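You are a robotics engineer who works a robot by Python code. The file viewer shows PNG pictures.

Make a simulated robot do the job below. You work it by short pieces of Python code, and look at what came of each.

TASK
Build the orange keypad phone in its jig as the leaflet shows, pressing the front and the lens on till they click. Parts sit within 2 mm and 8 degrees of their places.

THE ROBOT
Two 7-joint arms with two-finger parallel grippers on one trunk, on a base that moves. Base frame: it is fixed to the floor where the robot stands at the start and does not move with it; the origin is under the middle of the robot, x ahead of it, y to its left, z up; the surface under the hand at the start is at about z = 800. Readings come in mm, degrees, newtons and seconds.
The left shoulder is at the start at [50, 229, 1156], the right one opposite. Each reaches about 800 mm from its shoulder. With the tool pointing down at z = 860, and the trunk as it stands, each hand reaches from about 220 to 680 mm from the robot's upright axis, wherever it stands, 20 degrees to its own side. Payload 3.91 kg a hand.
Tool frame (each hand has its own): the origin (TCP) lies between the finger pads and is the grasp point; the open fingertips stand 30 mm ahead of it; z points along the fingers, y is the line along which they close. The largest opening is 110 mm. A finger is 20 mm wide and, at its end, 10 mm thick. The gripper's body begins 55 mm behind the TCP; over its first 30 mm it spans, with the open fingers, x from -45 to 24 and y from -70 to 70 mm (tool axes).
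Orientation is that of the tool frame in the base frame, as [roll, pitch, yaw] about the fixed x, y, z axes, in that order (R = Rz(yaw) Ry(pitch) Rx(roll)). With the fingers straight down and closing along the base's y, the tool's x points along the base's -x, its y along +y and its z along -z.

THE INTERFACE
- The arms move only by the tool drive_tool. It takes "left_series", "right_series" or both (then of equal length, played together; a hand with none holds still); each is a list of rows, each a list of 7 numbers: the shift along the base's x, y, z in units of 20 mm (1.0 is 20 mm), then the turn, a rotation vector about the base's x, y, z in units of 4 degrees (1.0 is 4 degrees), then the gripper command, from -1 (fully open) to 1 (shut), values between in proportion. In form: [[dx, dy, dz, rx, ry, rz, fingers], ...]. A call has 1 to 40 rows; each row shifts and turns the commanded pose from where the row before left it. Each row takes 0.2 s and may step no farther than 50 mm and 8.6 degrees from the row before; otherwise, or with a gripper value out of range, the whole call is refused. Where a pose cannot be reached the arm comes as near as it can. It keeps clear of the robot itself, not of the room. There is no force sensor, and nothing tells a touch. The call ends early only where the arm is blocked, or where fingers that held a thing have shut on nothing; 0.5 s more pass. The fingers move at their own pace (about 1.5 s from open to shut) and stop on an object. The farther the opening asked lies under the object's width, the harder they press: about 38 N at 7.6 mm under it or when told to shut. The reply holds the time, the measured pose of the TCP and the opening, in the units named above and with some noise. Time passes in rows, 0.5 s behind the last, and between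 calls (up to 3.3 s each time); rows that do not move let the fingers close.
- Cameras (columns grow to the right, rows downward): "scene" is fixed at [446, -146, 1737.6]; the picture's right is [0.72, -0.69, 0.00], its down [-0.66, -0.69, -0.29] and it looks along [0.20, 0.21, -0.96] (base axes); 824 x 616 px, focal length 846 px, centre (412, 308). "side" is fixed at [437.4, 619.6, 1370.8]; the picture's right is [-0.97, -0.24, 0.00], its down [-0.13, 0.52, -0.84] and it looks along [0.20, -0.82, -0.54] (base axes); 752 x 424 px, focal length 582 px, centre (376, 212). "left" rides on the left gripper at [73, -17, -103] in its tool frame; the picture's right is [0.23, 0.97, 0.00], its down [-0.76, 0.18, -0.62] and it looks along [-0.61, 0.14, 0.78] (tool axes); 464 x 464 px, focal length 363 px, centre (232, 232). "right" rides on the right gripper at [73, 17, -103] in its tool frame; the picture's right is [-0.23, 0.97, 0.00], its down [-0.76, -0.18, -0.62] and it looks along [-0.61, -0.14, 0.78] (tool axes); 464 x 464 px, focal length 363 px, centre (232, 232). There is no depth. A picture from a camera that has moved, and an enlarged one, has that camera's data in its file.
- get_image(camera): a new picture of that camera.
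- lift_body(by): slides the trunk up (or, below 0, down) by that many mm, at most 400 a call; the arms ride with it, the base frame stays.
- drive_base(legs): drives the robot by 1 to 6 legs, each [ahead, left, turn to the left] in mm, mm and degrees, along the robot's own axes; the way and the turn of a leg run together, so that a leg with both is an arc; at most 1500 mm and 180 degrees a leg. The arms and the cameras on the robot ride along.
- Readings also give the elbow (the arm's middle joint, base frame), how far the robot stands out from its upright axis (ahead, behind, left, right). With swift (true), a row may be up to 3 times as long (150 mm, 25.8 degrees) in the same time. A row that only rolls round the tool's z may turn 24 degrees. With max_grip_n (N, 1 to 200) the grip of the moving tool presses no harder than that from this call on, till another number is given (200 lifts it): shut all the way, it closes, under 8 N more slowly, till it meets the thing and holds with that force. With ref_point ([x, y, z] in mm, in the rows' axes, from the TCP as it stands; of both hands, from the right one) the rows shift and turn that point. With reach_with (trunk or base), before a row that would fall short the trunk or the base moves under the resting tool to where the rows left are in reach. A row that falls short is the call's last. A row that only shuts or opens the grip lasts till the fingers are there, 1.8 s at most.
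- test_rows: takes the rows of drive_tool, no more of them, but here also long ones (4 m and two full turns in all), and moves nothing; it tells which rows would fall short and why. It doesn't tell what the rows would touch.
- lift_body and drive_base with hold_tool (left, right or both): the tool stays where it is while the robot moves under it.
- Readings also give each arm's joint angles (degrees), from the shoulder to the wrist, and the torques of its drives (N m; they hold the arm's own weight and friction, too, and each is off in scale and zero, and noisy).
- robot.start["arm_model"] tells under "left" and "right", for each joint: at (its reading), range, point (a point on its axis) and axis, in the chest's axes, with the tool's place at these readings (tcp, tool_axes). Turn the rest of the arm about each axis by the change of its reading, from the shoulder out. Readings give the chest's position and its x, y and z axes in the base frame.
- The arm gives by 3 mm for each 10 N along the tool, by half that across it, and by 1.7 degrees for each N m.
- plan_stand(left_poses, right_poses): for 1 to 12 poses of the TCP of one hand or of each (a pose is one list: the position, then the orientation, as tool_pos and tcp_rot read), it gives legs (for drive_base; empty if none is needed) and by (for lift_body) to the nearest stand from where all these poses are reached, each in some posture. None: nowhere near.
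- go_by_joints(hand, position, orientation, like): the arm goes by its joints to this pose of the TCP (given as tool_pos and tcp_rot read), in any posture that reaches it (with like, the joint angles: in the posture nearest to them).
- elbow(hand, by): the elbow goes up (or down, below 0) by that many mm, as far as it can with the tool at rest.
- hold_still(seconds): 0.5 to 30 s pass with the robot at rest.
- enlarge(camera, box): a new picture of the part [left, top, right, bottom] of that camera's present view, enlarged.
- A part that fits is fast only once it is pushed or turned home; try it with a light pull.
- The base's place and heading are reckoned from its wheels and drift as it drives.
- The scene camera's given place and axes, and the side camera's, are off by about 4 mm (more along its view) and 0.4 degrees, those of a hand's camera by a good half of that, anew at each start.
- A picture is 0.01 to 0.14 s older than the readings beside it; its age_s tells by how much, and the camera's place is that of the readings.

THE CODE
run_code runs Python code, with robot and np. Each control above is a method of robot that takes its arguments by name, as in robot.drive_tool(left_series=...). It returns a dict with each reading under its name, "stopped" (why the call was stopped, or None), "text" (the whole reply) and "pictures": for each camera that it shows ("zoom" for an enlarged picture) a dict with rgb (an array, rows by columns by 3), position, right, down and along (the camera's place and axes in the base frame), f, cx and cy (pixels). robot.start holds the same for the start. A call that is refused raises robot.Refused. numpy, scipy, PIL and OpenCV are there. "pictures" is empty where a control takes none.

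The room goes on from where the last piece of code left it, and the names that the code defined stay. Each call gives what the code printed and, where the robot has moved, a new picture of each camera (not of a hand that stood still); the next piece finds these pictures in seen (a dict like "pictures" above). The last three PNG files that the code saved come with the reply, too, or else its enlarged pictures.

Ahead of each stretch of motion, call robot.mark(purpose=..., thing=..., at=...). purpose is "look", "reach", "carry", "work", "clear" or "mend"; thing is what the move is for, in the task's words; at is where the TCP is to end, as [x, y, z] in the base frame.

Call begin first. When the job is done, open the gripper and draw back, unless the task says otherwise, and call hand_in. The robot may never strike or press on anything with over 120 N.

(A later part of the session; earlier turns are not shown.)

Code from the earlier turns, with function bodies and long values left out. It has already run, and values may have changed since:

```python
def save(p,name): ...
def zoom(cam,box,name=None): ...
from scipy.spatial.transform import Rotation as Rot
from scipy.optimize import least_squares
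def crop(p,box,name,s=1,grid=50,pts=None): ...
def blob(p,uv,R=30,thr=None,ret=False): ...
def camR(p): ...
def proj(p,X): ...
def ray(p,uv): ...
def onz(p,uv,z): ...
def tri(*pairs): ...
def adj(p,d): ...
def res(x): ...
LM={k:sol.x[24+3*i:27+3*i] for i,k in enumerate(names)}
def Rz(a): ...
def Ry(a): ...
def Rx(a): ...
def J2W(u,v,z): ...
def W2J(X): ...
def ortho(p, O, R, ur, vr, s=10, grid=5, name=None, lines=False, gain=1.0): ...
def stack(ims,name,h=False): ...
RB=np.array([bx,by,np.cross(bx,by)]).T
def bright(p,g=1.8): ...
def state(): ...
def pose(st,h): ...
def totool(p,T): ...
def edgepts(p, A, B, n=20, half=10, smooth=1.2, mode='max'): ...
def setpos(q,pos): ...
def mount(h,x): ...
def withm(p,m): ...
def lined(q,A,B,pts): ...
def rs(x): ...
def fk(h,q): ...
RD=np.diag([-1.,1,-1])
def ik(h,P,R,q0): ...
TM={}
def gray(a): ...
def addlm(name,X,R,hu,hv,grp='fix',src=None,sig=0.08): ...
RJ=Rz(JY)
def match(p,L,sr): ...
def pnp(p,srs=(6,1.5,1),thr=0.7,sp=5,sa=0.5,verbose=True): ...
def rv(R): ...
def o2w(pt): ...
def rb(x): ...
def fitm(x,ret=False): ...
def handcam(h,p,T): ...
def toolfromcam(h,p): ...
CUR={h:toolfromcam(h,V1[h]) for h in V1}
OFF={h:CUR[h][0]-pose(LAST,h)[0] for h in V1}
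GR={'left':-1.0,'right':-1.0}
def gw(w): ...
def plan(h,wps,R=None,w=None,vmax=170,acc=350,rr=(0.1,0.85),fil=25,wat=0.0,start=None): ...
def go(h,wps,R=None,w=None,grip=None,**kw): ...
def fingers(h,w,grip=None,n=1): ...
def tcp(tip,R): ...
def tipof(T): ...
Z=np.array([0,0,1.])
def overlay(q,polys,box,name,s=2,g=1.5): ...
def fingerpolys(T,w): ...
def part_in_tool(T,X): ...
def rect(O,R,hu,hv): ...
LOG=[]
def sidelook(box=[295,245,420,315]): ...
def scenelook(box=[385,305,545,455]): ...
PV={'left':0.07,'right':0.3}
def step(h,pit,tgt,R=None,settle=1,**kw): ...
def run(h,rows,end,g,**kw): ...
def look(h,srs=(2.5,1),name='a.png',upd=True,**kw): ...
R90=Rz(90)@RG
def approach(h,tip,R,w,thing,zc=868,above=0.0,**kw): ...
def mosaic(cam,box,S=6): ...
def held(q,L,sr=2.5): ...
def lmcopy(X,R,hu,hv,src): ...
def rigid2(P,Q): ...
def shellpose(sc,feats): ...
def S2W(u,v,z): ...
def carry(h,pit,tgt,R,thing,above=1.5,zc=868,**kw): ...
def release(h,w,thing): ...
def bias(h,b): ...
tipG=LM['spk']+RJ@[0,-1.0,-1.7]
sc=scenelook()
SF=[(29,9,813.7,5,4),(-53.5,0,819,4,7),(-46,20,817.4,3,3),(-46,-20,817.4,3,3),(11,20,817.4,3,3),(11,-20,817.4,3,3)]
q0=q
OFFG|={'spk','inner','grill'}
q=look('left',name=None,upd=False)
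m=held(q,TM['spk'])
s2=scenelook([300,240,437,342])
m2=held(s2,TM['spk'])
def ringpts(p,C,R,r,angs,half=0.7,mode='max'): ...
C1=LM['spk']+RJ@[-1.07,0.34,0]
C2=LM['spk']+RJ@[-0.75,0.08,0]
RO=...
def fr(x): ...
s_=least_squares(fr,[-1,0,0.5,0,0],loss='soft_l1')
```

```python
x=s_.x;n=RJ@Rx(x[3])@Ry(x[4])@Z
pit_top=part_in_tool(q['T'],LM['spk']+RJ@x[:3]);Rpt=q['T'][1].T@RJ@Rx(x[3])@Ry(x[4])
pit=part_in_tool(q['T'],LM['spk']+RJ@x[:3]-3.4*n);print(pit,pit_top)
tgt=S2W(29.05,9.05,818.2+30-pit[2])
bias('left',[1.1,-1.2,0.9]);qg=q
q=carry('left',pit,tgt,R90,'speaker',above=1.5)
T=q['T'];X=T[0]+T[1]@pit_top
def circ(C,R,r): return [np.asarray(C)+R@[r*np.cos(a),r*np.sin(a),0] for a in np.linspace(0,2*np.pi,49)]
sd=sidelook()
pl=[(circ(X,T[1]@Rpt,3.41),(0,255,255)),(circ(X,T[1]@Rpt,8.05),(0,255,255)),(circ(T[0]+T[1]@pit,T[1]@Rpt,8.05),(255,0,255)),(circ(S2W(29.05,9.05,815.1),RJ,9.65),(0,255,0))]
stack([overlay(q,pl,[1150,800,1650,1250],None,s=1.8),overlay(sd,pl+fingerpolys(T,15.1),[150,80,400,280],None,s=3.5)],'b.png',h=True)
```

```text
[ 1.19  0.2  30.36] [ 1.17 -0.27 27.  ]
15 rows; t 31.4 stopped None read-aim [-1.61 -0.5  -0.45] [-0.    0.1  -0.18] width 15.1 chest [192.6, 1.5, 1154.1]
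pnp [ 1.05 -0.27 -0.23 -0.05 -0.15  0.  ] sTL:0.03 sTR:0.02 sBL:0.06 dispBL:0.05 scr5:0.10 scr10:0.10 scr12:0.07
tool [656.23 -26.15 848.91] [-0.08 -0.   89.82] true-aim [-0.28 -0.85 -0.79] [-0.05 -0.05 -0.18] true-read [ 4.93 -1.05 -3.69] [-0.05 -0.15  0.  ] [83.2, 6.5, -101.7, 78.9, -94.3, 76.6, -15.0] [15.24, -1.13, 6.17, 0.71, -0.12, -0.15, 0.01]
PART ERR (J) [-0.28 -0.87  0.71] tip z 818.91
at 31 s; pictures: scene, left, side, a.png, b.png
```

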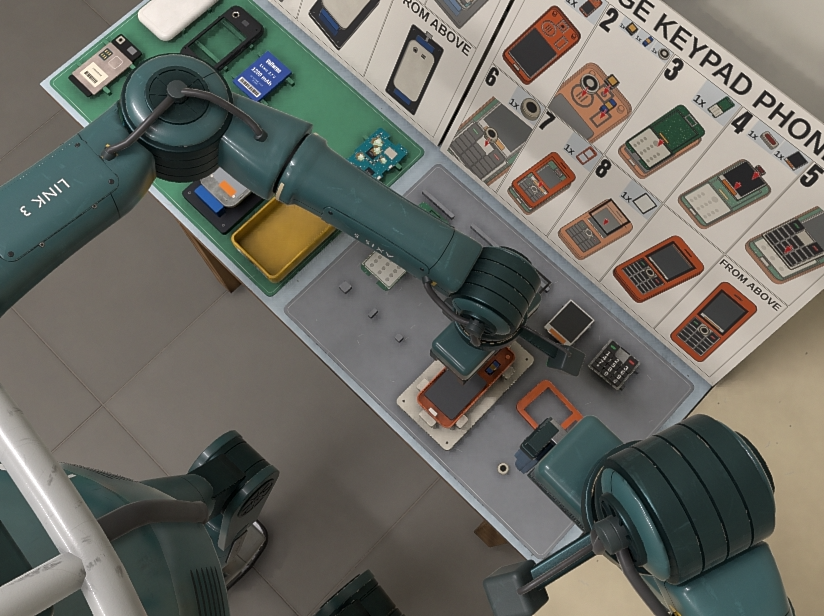

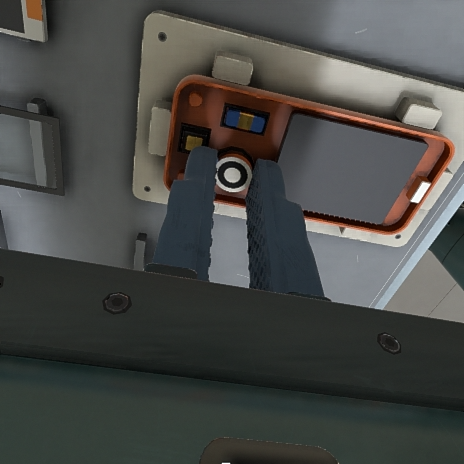

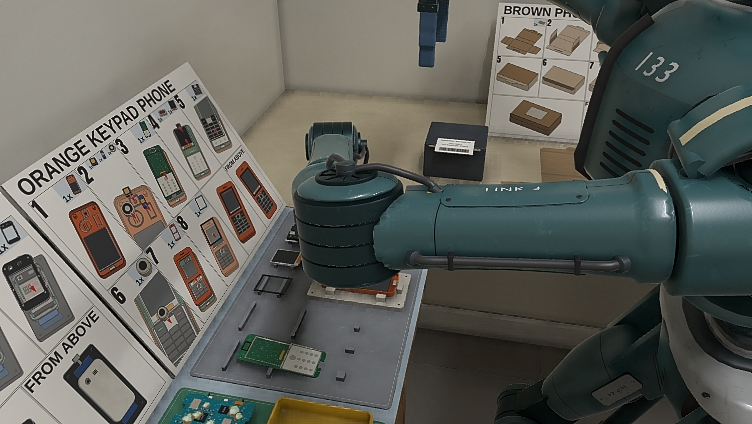

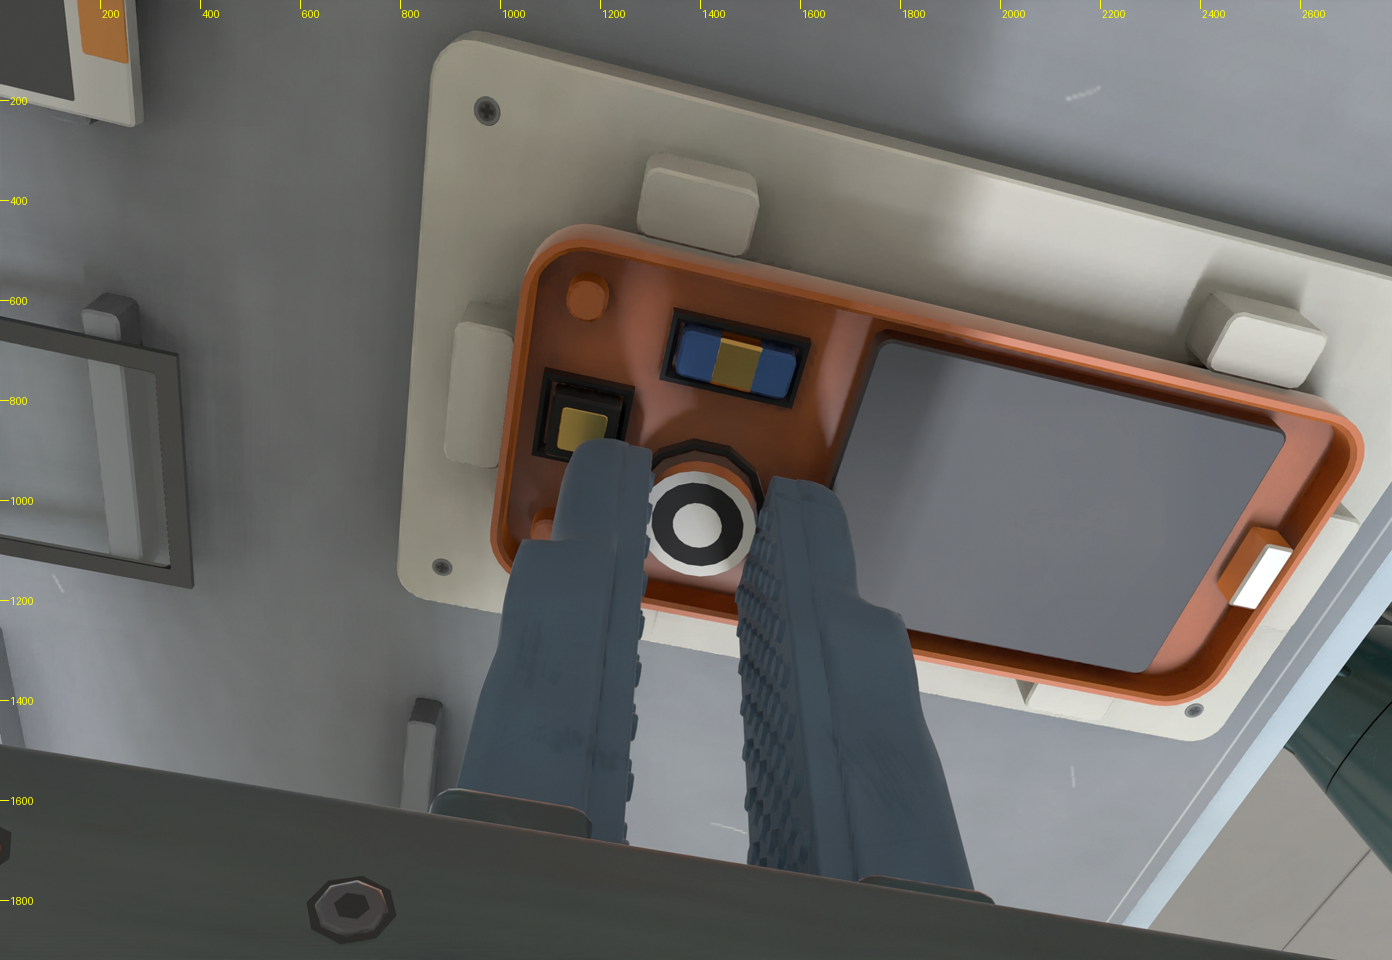

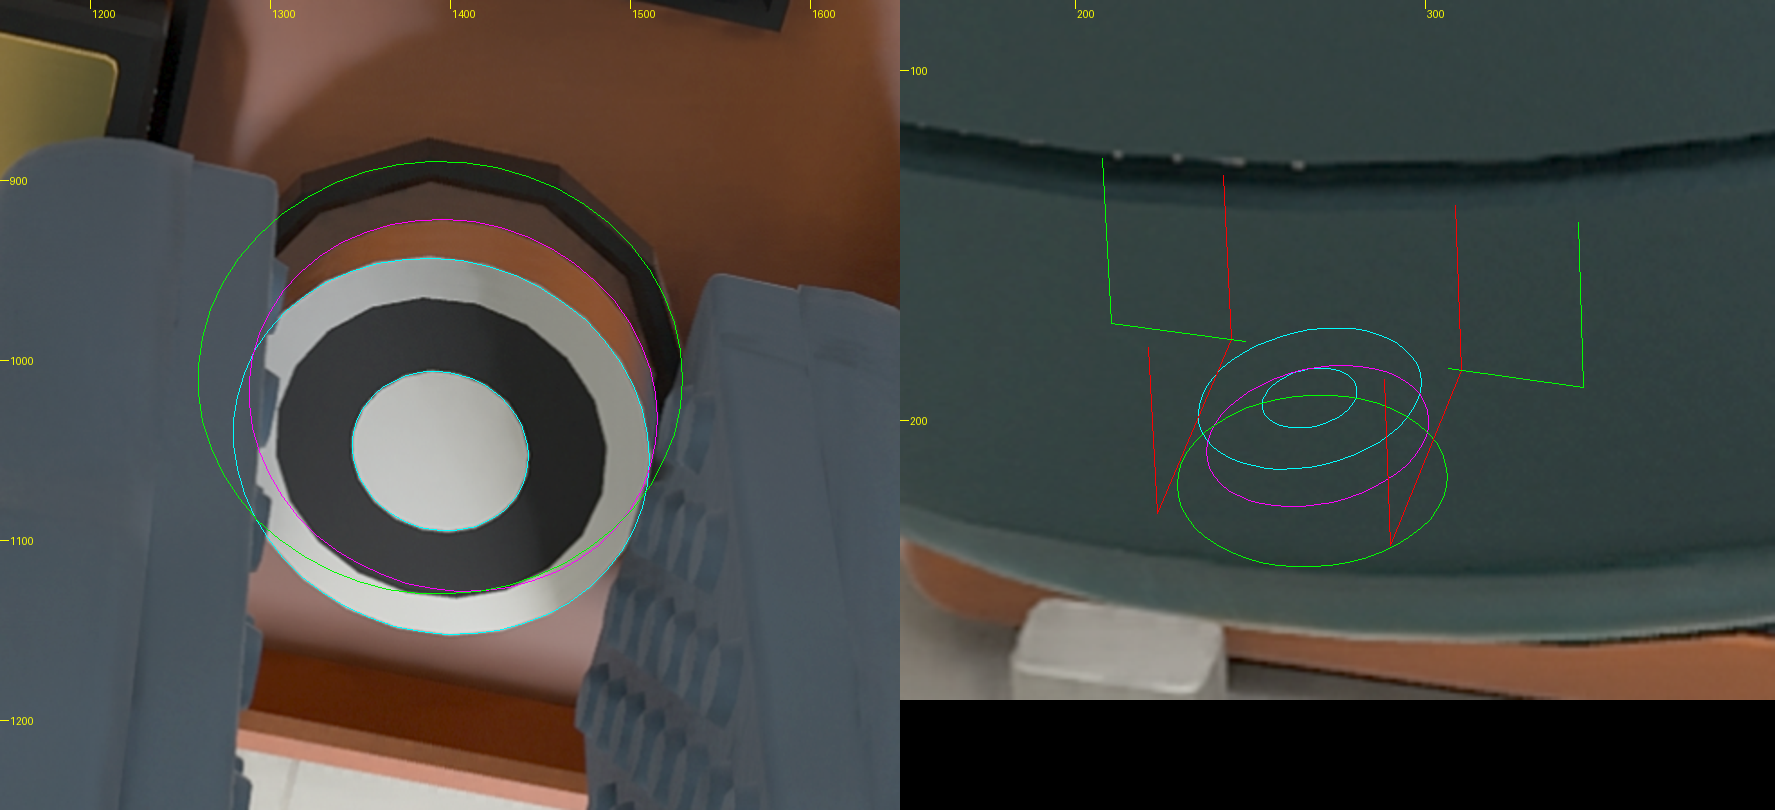

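```python
q=step('left',pit,tgt)
```

```text
3 rows; t 32.1 stopped None read-aim [-0.88 -0.52  1.25] [-0.05  0.05 -0.  ] width 15.1 chest [192.6, 1.5, 1154.1]
pnp [ 1.14  0.36 -0.48 -0.01 -0.11  0.02] sTL:0.03 sTR:0.02 sBL:0.06 dispBL:0.05 scr5:0.12 scr10:0.11 scr12:0.07
tool [656.91 -25.48 848.92] [-0.18  0.   89.84] true-aim [ 0.43 -0.2   0.72] [-0.07 -0.06  0.02] true-read [ 4.91 -0.38 -3.88] [-0.01 -0.11  0.02] [83.2, 6.7, -101.6, 78.9, -94.3, 76.5, -15.1] [15.29, -0.68, 6.25, 0.5, -0.01, -0.05, -0.03]
asked [ 0.23  0.79 -0.79] PART ERR (J) [ 0.45 -0.25  0.72] tip z 818.92
at 32 s; pictures: scene, side, a.png
```

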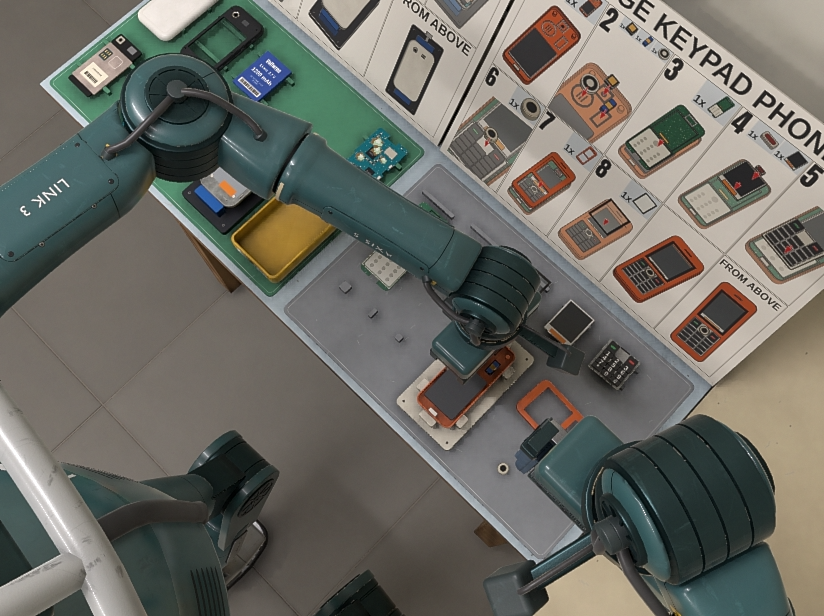

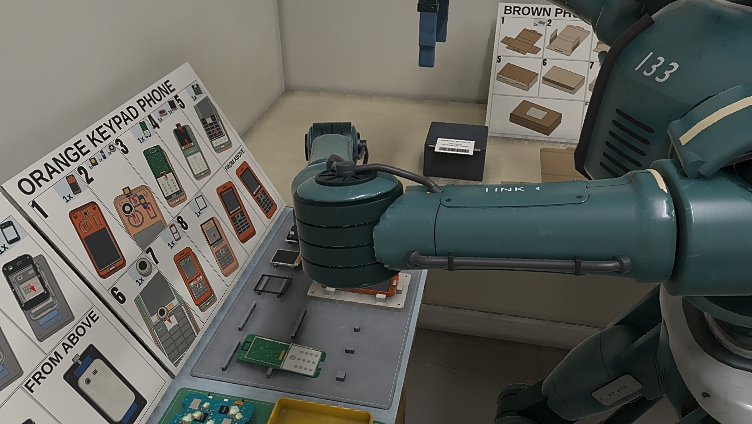

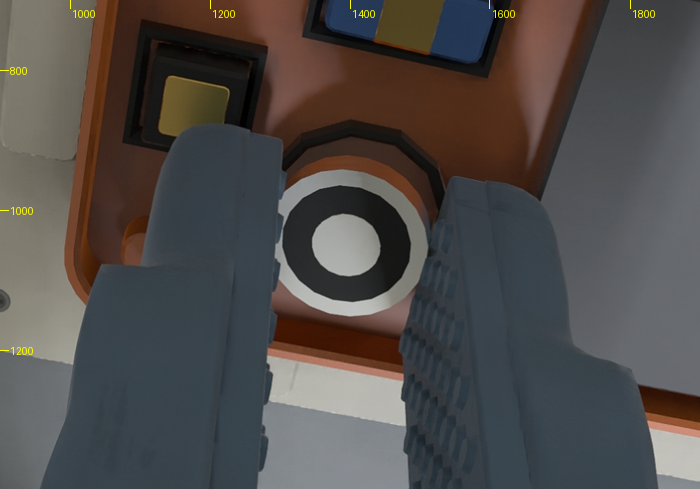

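```python
q=step('left',pit,tgt-0.2*Z)
```

```text
3 rows; t 32.8 stopped None read-aim [-1.05  0.24 -0.75] [ 0.01  0.11 -0.02] width 15.1 chest [192.6, 1.5, 1154.1]
pnp [ 0.68  0.36  0.61  0.01 -0.11  0.03] sTL:0.02 sTR:0.02 sBL:0.05 dispBL:0.05 scr5:0.11 scr10:0.11 scr12:0.06
tool [656.23 -24.64 847.83] [-0.16 -0.01 89.85] true-aim [-0.22  0.6  -0.16] [0.02 0.   0.01] true-read [ 4.43 -0.34 -2.77] [ 0.01 -0.11  0.03] [83.1, 6.8, -101.7, 79.1, -94.4, 76.4, -14.9] [15.58, -0.73, 6.16, 0.7, -0.01, -0.06, -0.07]
asked [-0.34  0.18 -0.72] PART ERR (J) [-0.2   0.62 -0.17] tip z 817.83
at 33 s; pictures: scene, side, a.png
```

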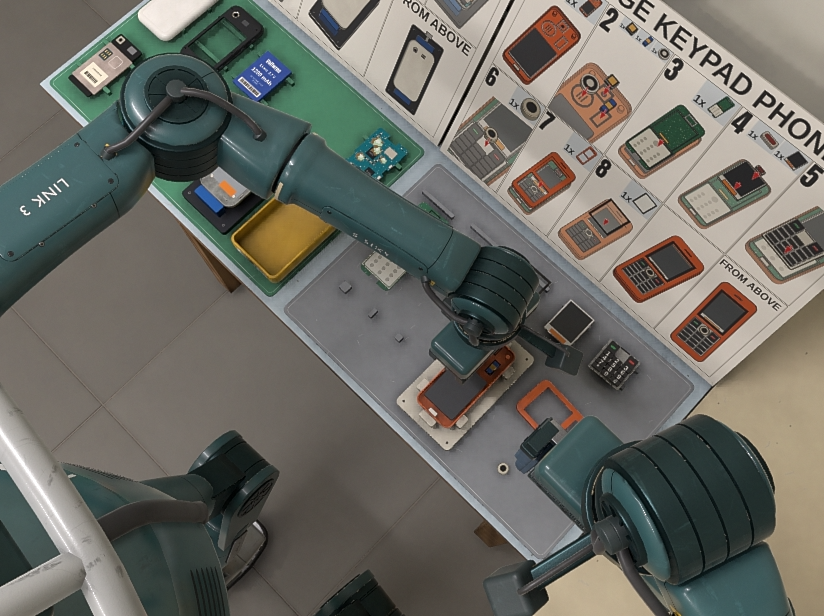

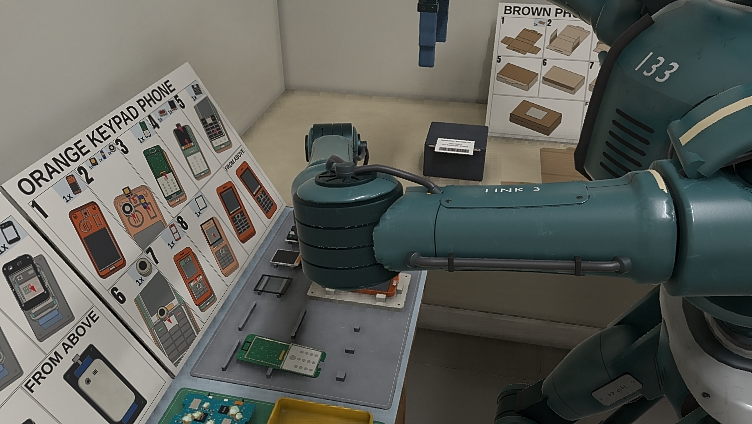

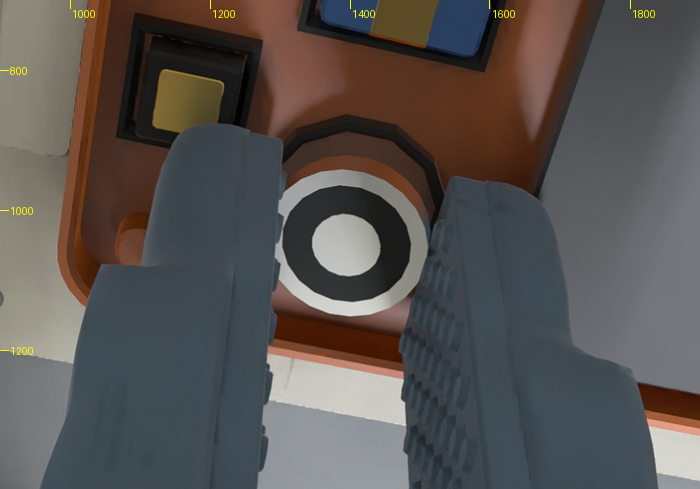

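```python
def step(h,pit,tgt,R=None,settle=1,**kw):
    t,R0=CUR[h];R=R0 if R is None else R
    aim=tgt-R@pit
    rows,end,g=plan(h,[aim],R,**kw)
    if np.linalg.norm(aim-t)<3.5 and np.linalg.norm(rv(R@R0.T))<2: rows=[[float(v) for v in np.sum(rows,0)[:6]]+[g]]
    run(h,rows+[[0,0,0,0,0,0,g]]*settle,end,g)
    q=look(h,name=None);T=q['T']
    LOG.append((h,aim-t,T[0]-aim,rv(R@R0.T),rv(T[1]@R0.T)))
    print('asked',aim-t,'PART ERR (J)',(T[0]+T[1]@pit-tgt)@RJ,'tip z',tipof(T)[2].round(2))
    return q
q=step('left',pit,tgt-0.15*Z)
```

```text
2 rows; t 33.3 stopped None read-aim [ 0.25  0.55 -0.8 ] [-0.01  0.11 -0.03] width 15.1 chest [192.6, 1.5, 1154.1]
pnp [ 0.16 -0.57  0.68 -0.03 -0.08  0.03] sTL:0.04 sTR:0.01 sBL:0.06 dispBL:0.05 scr5:0.12 scr10:0.06 scr12:0.06
tool [656.97 -25.33 847.87] [-0.17  0.03 89.85] true-aim [ 0.52 -0.08 -0.18] [-0.03  0.03 -0.01] true-read [ 3.87 -1.33 -2.73] [-0.03 -0.08  0.03] [83.1, 6.6, -101.7, 78.8, -94.4, 76.4, -15.1] [15.1, -1.49, 6.24, 0.27, 0.03, -0.01, -0.09]
asked [ 0.16 -0.43  0.17] PART ERR (J) [ 0.5  -0.11 -0.18] tip z 817.87
at 33 s; pictures: scene, side, a.png
```

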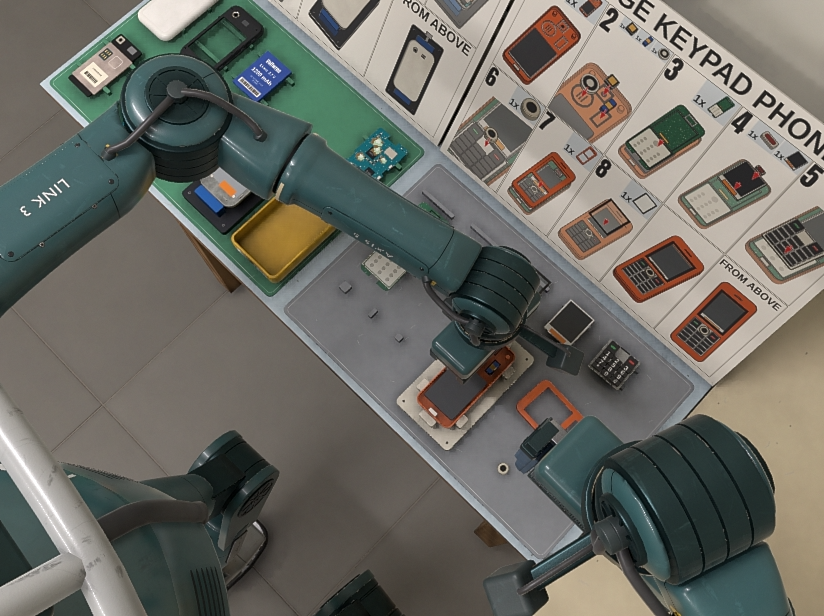

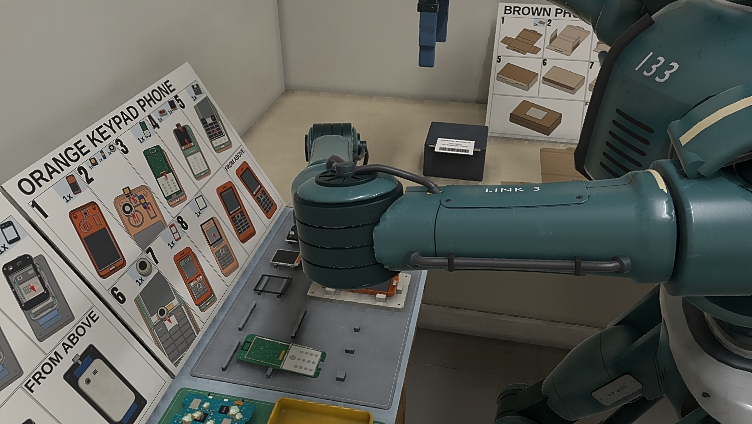

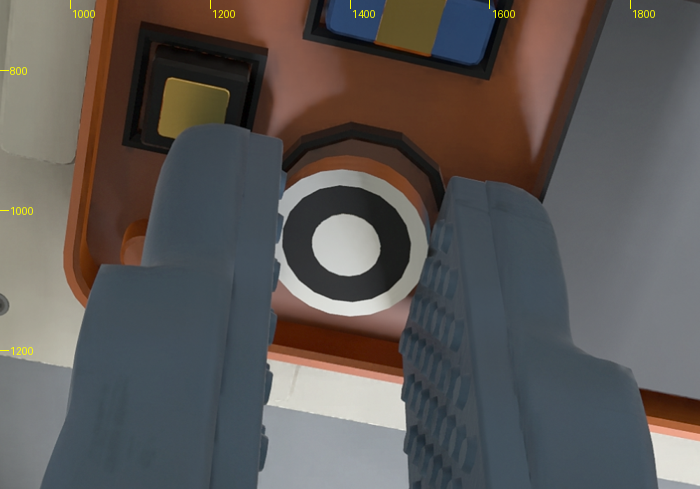

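```python
def nudge(h,d,pit,tgt,rot=(0,0,0),settle=1):
    t,R0=CUR[h];d=np.array(d,float);g=GR[h];R=Rot.from_rotvec(rot,degrees=True).as_matrix()@R0
    run(h,[[float(v) for v in np.r_[d/20,np.array(rot)/4]]+[g]]+[[0,0,0,0,0,0,g]]*settle,(t+d,R),g)
    q=look(h,name=None);T=q['T']
    print('asked',d,'PART ERR (J)',(T[0]+T[1]@pit-tgt)@RJ,'tip z',tipof(T)[2].round(2));return q
q=nudge('left',[-0.4,0,0],pit,tgt)
```

```text
2 rows; t 34.0 stopped None read-aim [-1.12 -0.69 -0.27] [ 0.03  0.08 -0.03] width 15.1 chest [192.6, 1.5, 1154.1]
pnp [ 0.84  0.92  0.24  0.   -0.12  0.03] sTL:0.03 sTR:0.02 sBL:0.06 dispBL:0.05 scr5:0.12 scr10:0.12 scr12:0.09
tool [656.32 -25.09 847.85] [-0.18 -0.02 89.85] true-aim [-0.1   0.21 -0.07] [ 0.03 -0.04  0.01] true-read [ 4.62  0.21 -3.15] [ 0.   -0.12  0.03] [83.1, 6.7, -101.7, 79.0, -94.4, 76.4, -15.0] [15.5, -1.51, 6.13, 0.48, 0.03, 0.03, -0.08]
asked [-0.4  0.   0. ] PART ERR (J) [-0.12  0.16 -0.35] tip z 817.85
at 34 s; pictures: scene, side, a.png
```

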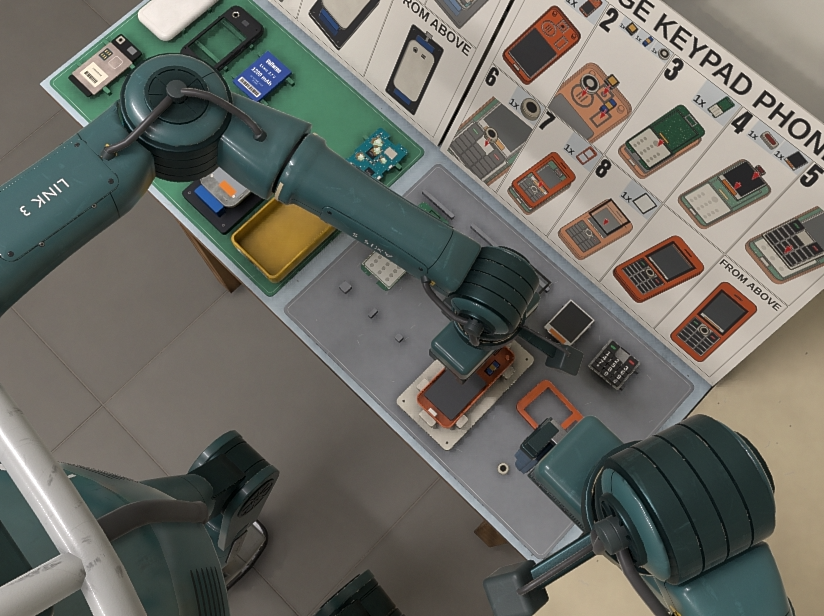

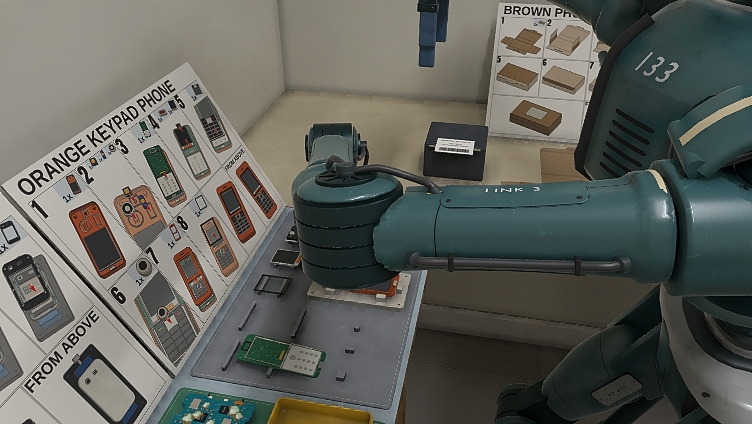

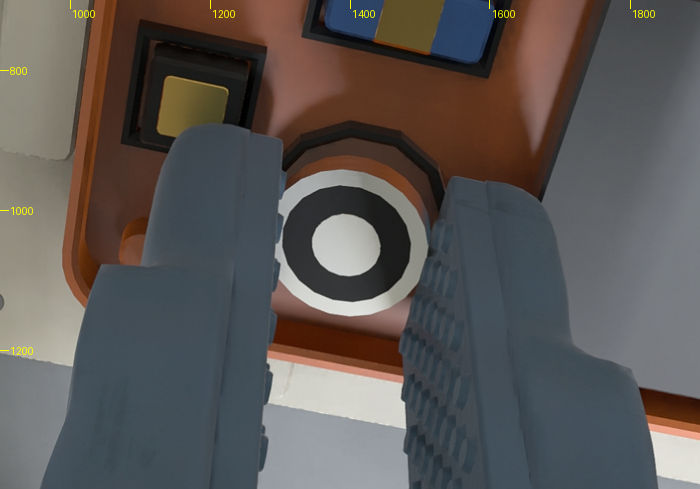

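```python
q=release('left',19.5,'speaker')
pl=[(circ(S2W(29.05,9.05,817.25),RJ,3.41),(0,255,255)),(circ(S2W(29.05,9.05,817.25),RJ,8.05),(0,255,255))]
overlay(q,pl,[1150,800,1650,1250],'a.png',s=2)
```

```text
1 rows; t 34.6 stopped None read-aim [-0.95 -0.94 -0.22] [-0.    0.12 -0.03] width 19.3 chest [192.6, 1.5, 1154.1]
pnp [ 0.78  0.92  0.23  0.02 -0.11  0.03] sTL:0.03 sTR:0.02 sBL:0.07 dispBL:0.04 scr0:0.02 scr5:0.12 scr10:0.12 scr12:0.07
tool [656.35 -25.16 847.86] [-0.16 -0.02 89.85] true-aim [-0.   -0.01 -0.01] [ 0.02  0.01 -0.  ] true-read [ 4.55  0.24 -3.14] [ 0.02 -0.11  0.03] [83.1, 6.7, -101.7, 79.0, -94.4, 76.4, -15.0] [15.42, -1.41, 6.19, 0.54, 0.01, -0.05, -0.04]
at 35 s; pictures: scene, left, side, a.png
```

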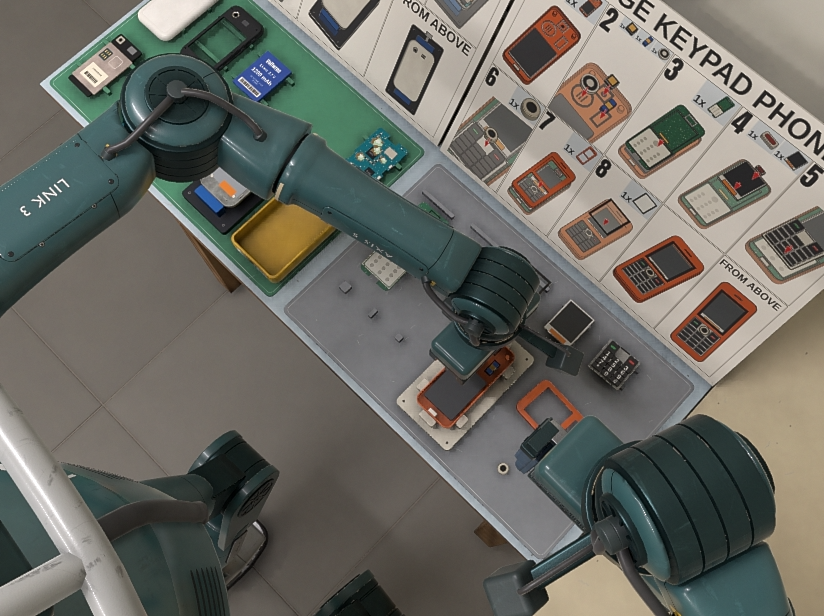

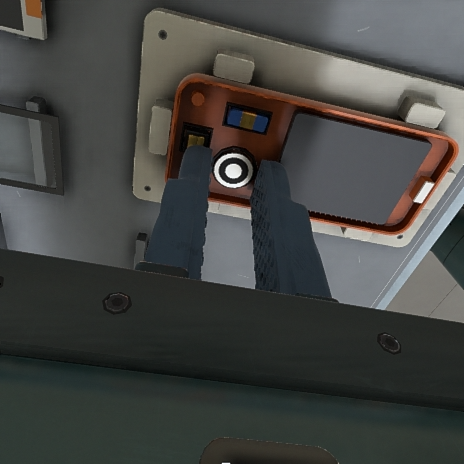

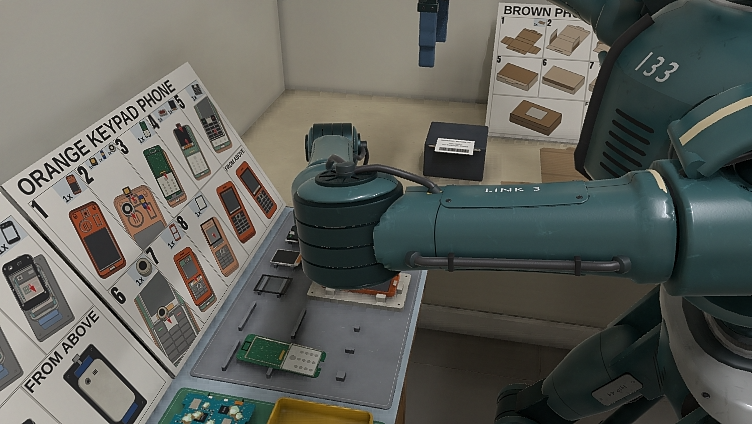

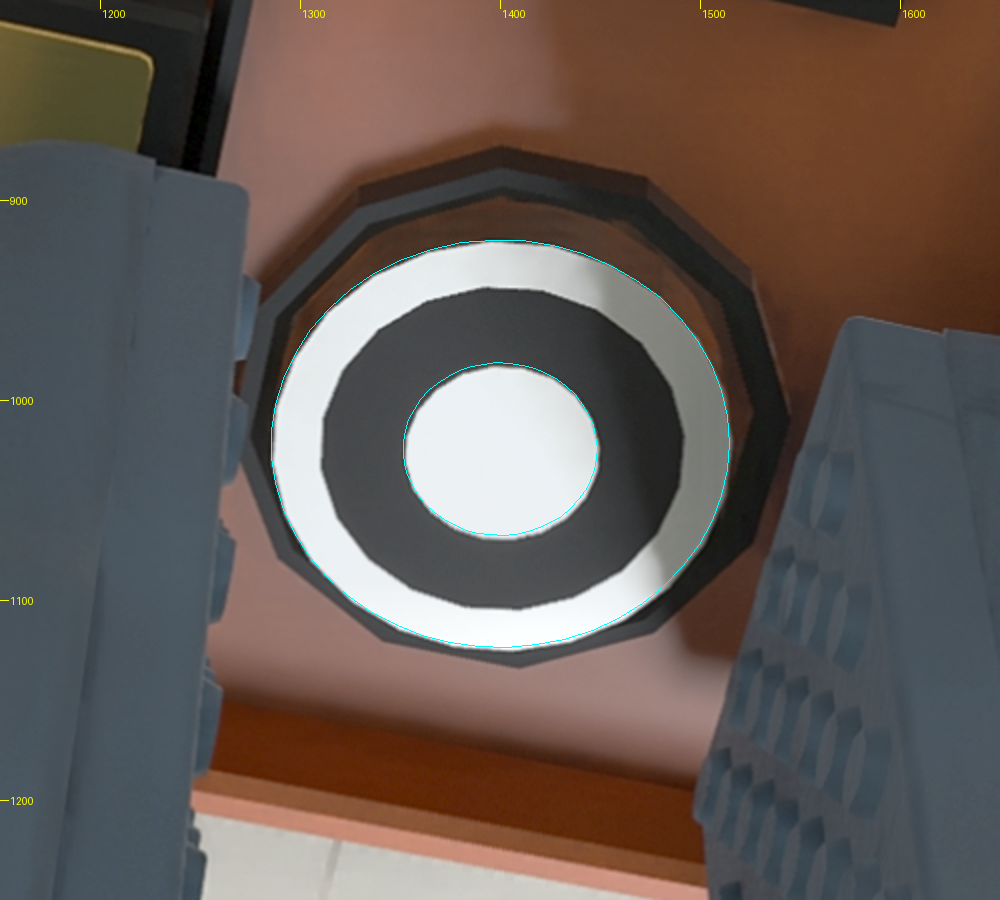

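```python
RGB_=RB@RD
tipG=LM['dome']+RB@[5.5,0,-1.6]
bias('left',[-0.8,1.2,-0.9]);OFF['left']=np.array([3.8,-0.3,-3.3])
q=approach('left',tipG,RGB_,57,'circuit board',zc=872)
print('tip in board frame',(tipof(q['T'])-LM['dome'])@RB,rv(RB.T@q['T'][1]@RD))
sc=scenelook()
SF=SF[1:]+[(49,17,817.4,3.5,3.5),(49,-17,817.4,3.5,3.5)]
SH=shellpose(sc,SF)
sd=sidelook()
stack([ortho(p,J2W(0,0,817.25),RJ,(10,65),(-30,30),s=14,gain=1.2) for p in (sc,sd)],'b.png',h=True)
```

```text
24 rows; t 39.5 stopped None read-aim [-0.64  0.5   2.15] [ 0.25 -0.17  0.26] width 57.0 chest [193.2, 0.7, 1155.4]
pnp [ 0.61 -0.4  -0.37 -0.07  0.01  0.  ] d00:0.01 d01:0.01 d02:0.02 d10:0.01 d11:0.00 d12:0.01 d20:0.01 d21:0.01 d22:0.02 d30:0.00 d31:0.01 d32:0.02 b0:0.00 b1:0.03 b2:0.01 b3:0.02 b4:0.01 b5:0.02 b6:0.00 b7:0.02 b8:0.01 scr1:0.03 scr2:0.07 scr7:0.09 scr10:0.09
tool [676.5  125.69 835.1 ] [ 0.41 -6.98  0.34] true-aim [-0.04 -0.01  1.75] [ 0.19 -0.17  0.27] true-read [ 4.4  -0.81 -3.7 ] [-0.07  0.01  0.  ] [86.6, 30.3, -108.9, 95.2, -102.2, 67.5, -109.2] [13.23, -0.05, 5.79, 0.65, -0.21, -0.26, -0.02]
TIP ERR (tool-ish J) [0.05 0.1  1.76]
tip in board frame [5.76 0.1  0.14] [ 0.21 -0.17  0.24]
shell [-0.19  0.27] -0.015208284641589315 [0.03 0.01 0.08 0.07 0.05 0.02 0.01]
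at 40 s; pictures: scene, left, side, a.png, b.png
```

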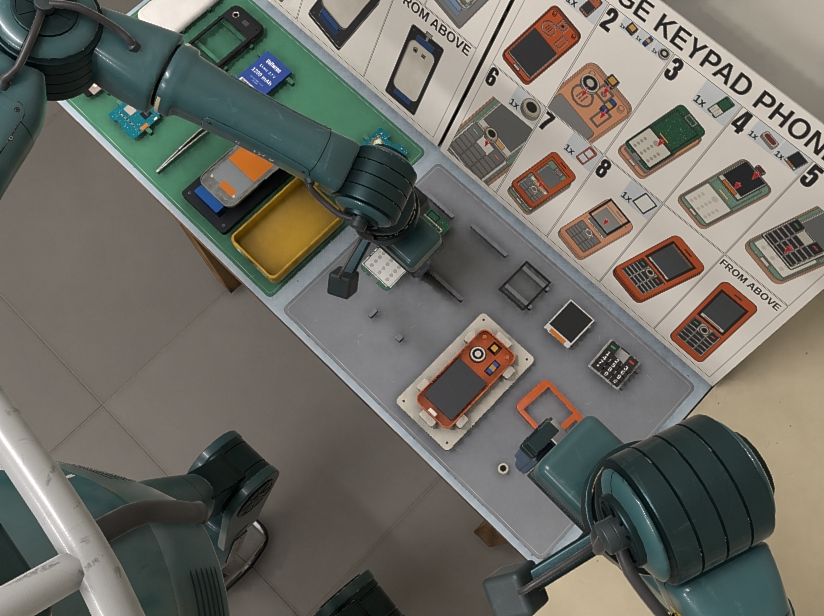

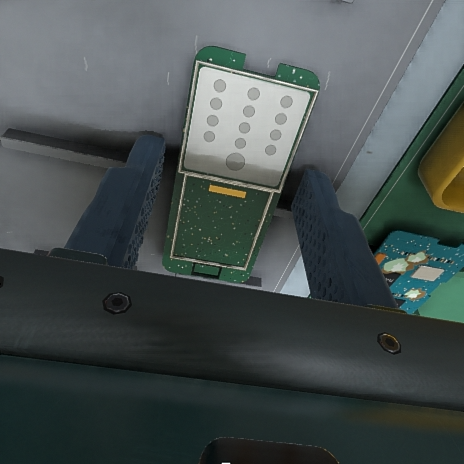

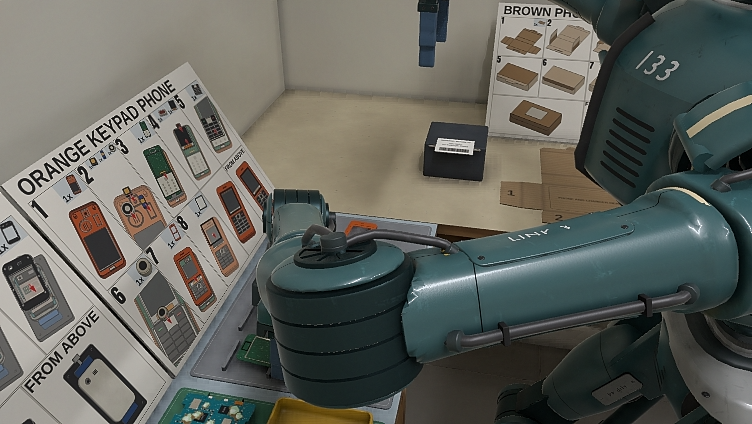

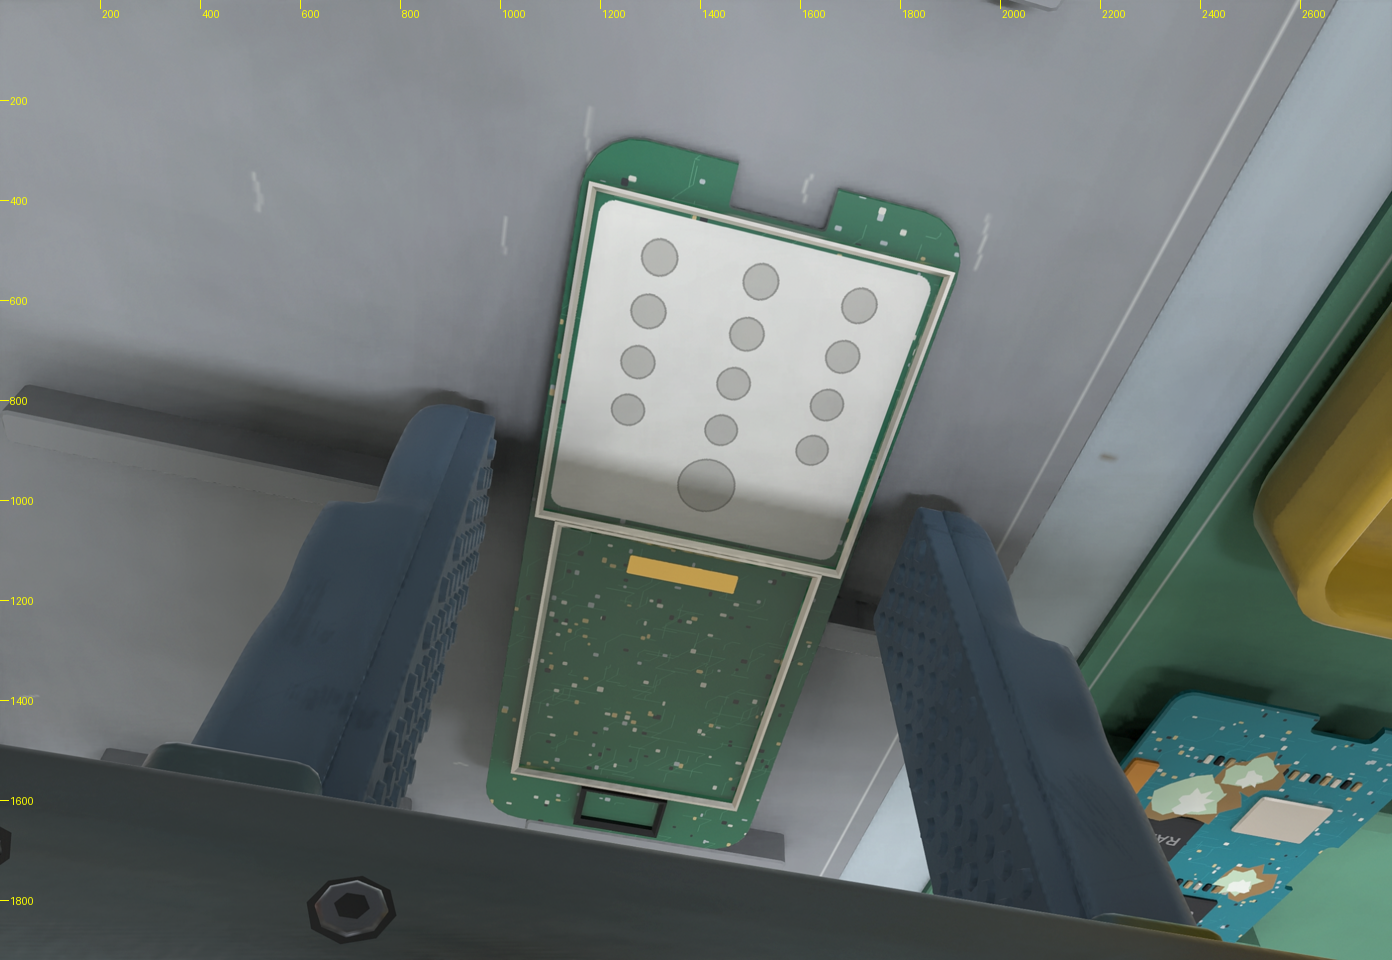

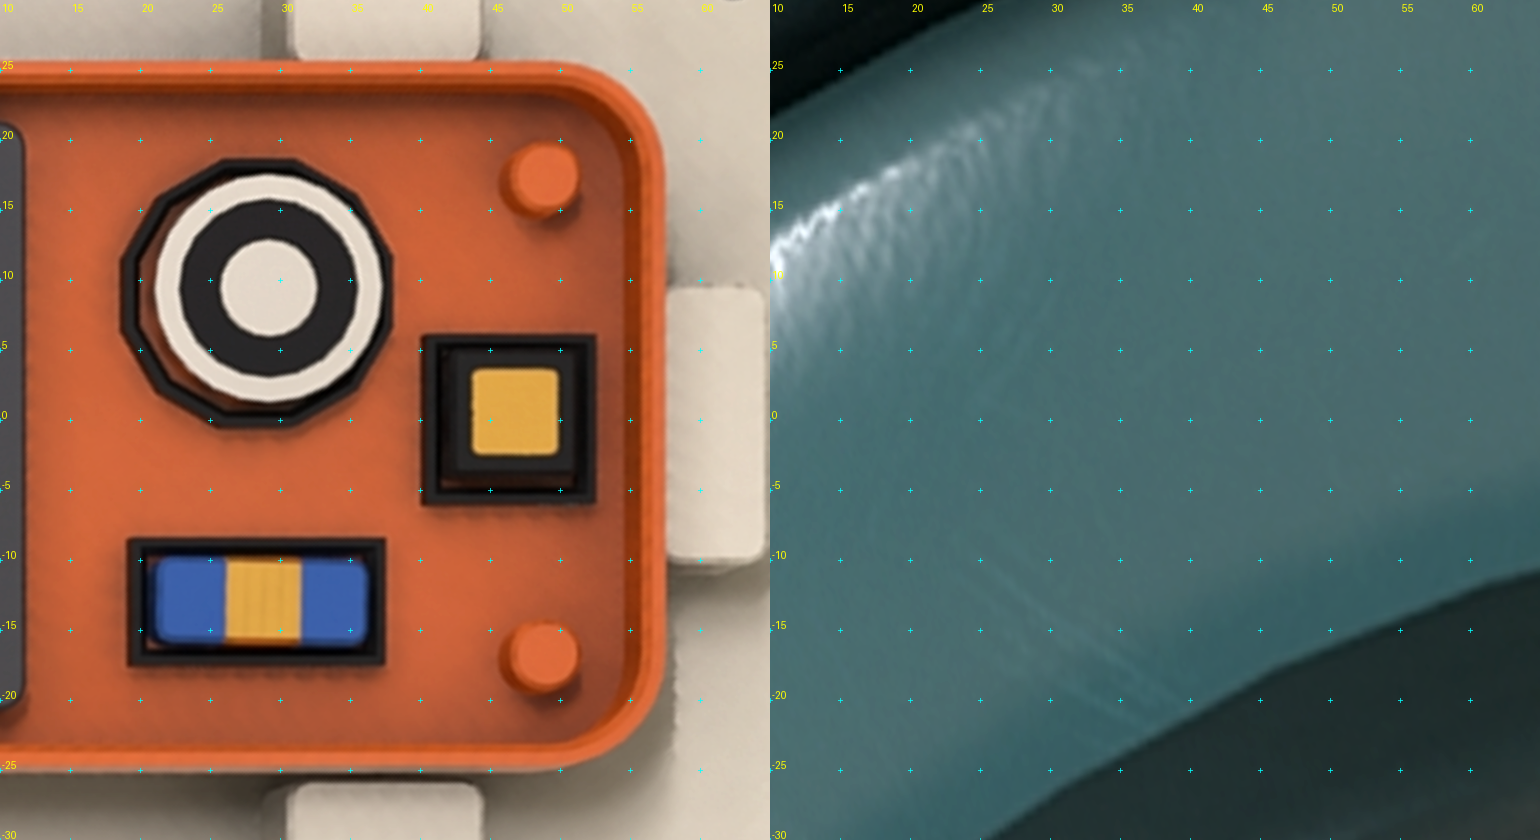

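```python
CUR['left']=(tcp(tipG,RGB_),RGB_);PV['left']=0.6
fingers('left',50.5)
q=look('left',name=None)
print('tip in board frame',(tipof(q['T'])-LM['dome'])@RB,rv(RB.T@q['T'][1]@RD))
```

```text
1 rows; t 40.4 stopped None read-aim [-0.84  0.2   0.75] [-0.04 -0.18  0.13] width 51.1 chest [193.3, 0.6, 1155.3]
pnp [ 0.    0.07 -0.4   0.   -0.01  0.11] d00:0.01 d01:0.01 d02:0.02 d10:0.00 d11:0.00 d12:0.01 d20:0.01 d21:0.01 d22:0.02 d30:0.02 d31:0.01 d32:0.03 b0:0.00 b1:0.03 b2:0.01 b3:0.03 b4:0.00 b5:0.03 b6:0.00 b7:0.02 b8:0.02 scr1:0.02 scr2:0.07 scr7:0.08 scr10:0.06
tool [675.68 126.13 833.72] [ 0.18 -7.01  0.32] true-aim [-0.85  0.44  0.37] [-0.04 -0.2   0.23] true-read [ 3.78 -0.07 -3.68] [ 0.   -0.01  0.11] [86.4, 30.6, -108.9, 95.4, -102.4, 67.2, -109.1] [15.59, -0.66, 6.6, 0.42, -0.04, 0.02, -0.08]
tip in board frame [ 4.82  0.46 -1.13] [-0.02 -0.19  0.24]
at 40 s; pictures: scene, left, side, a.png
```

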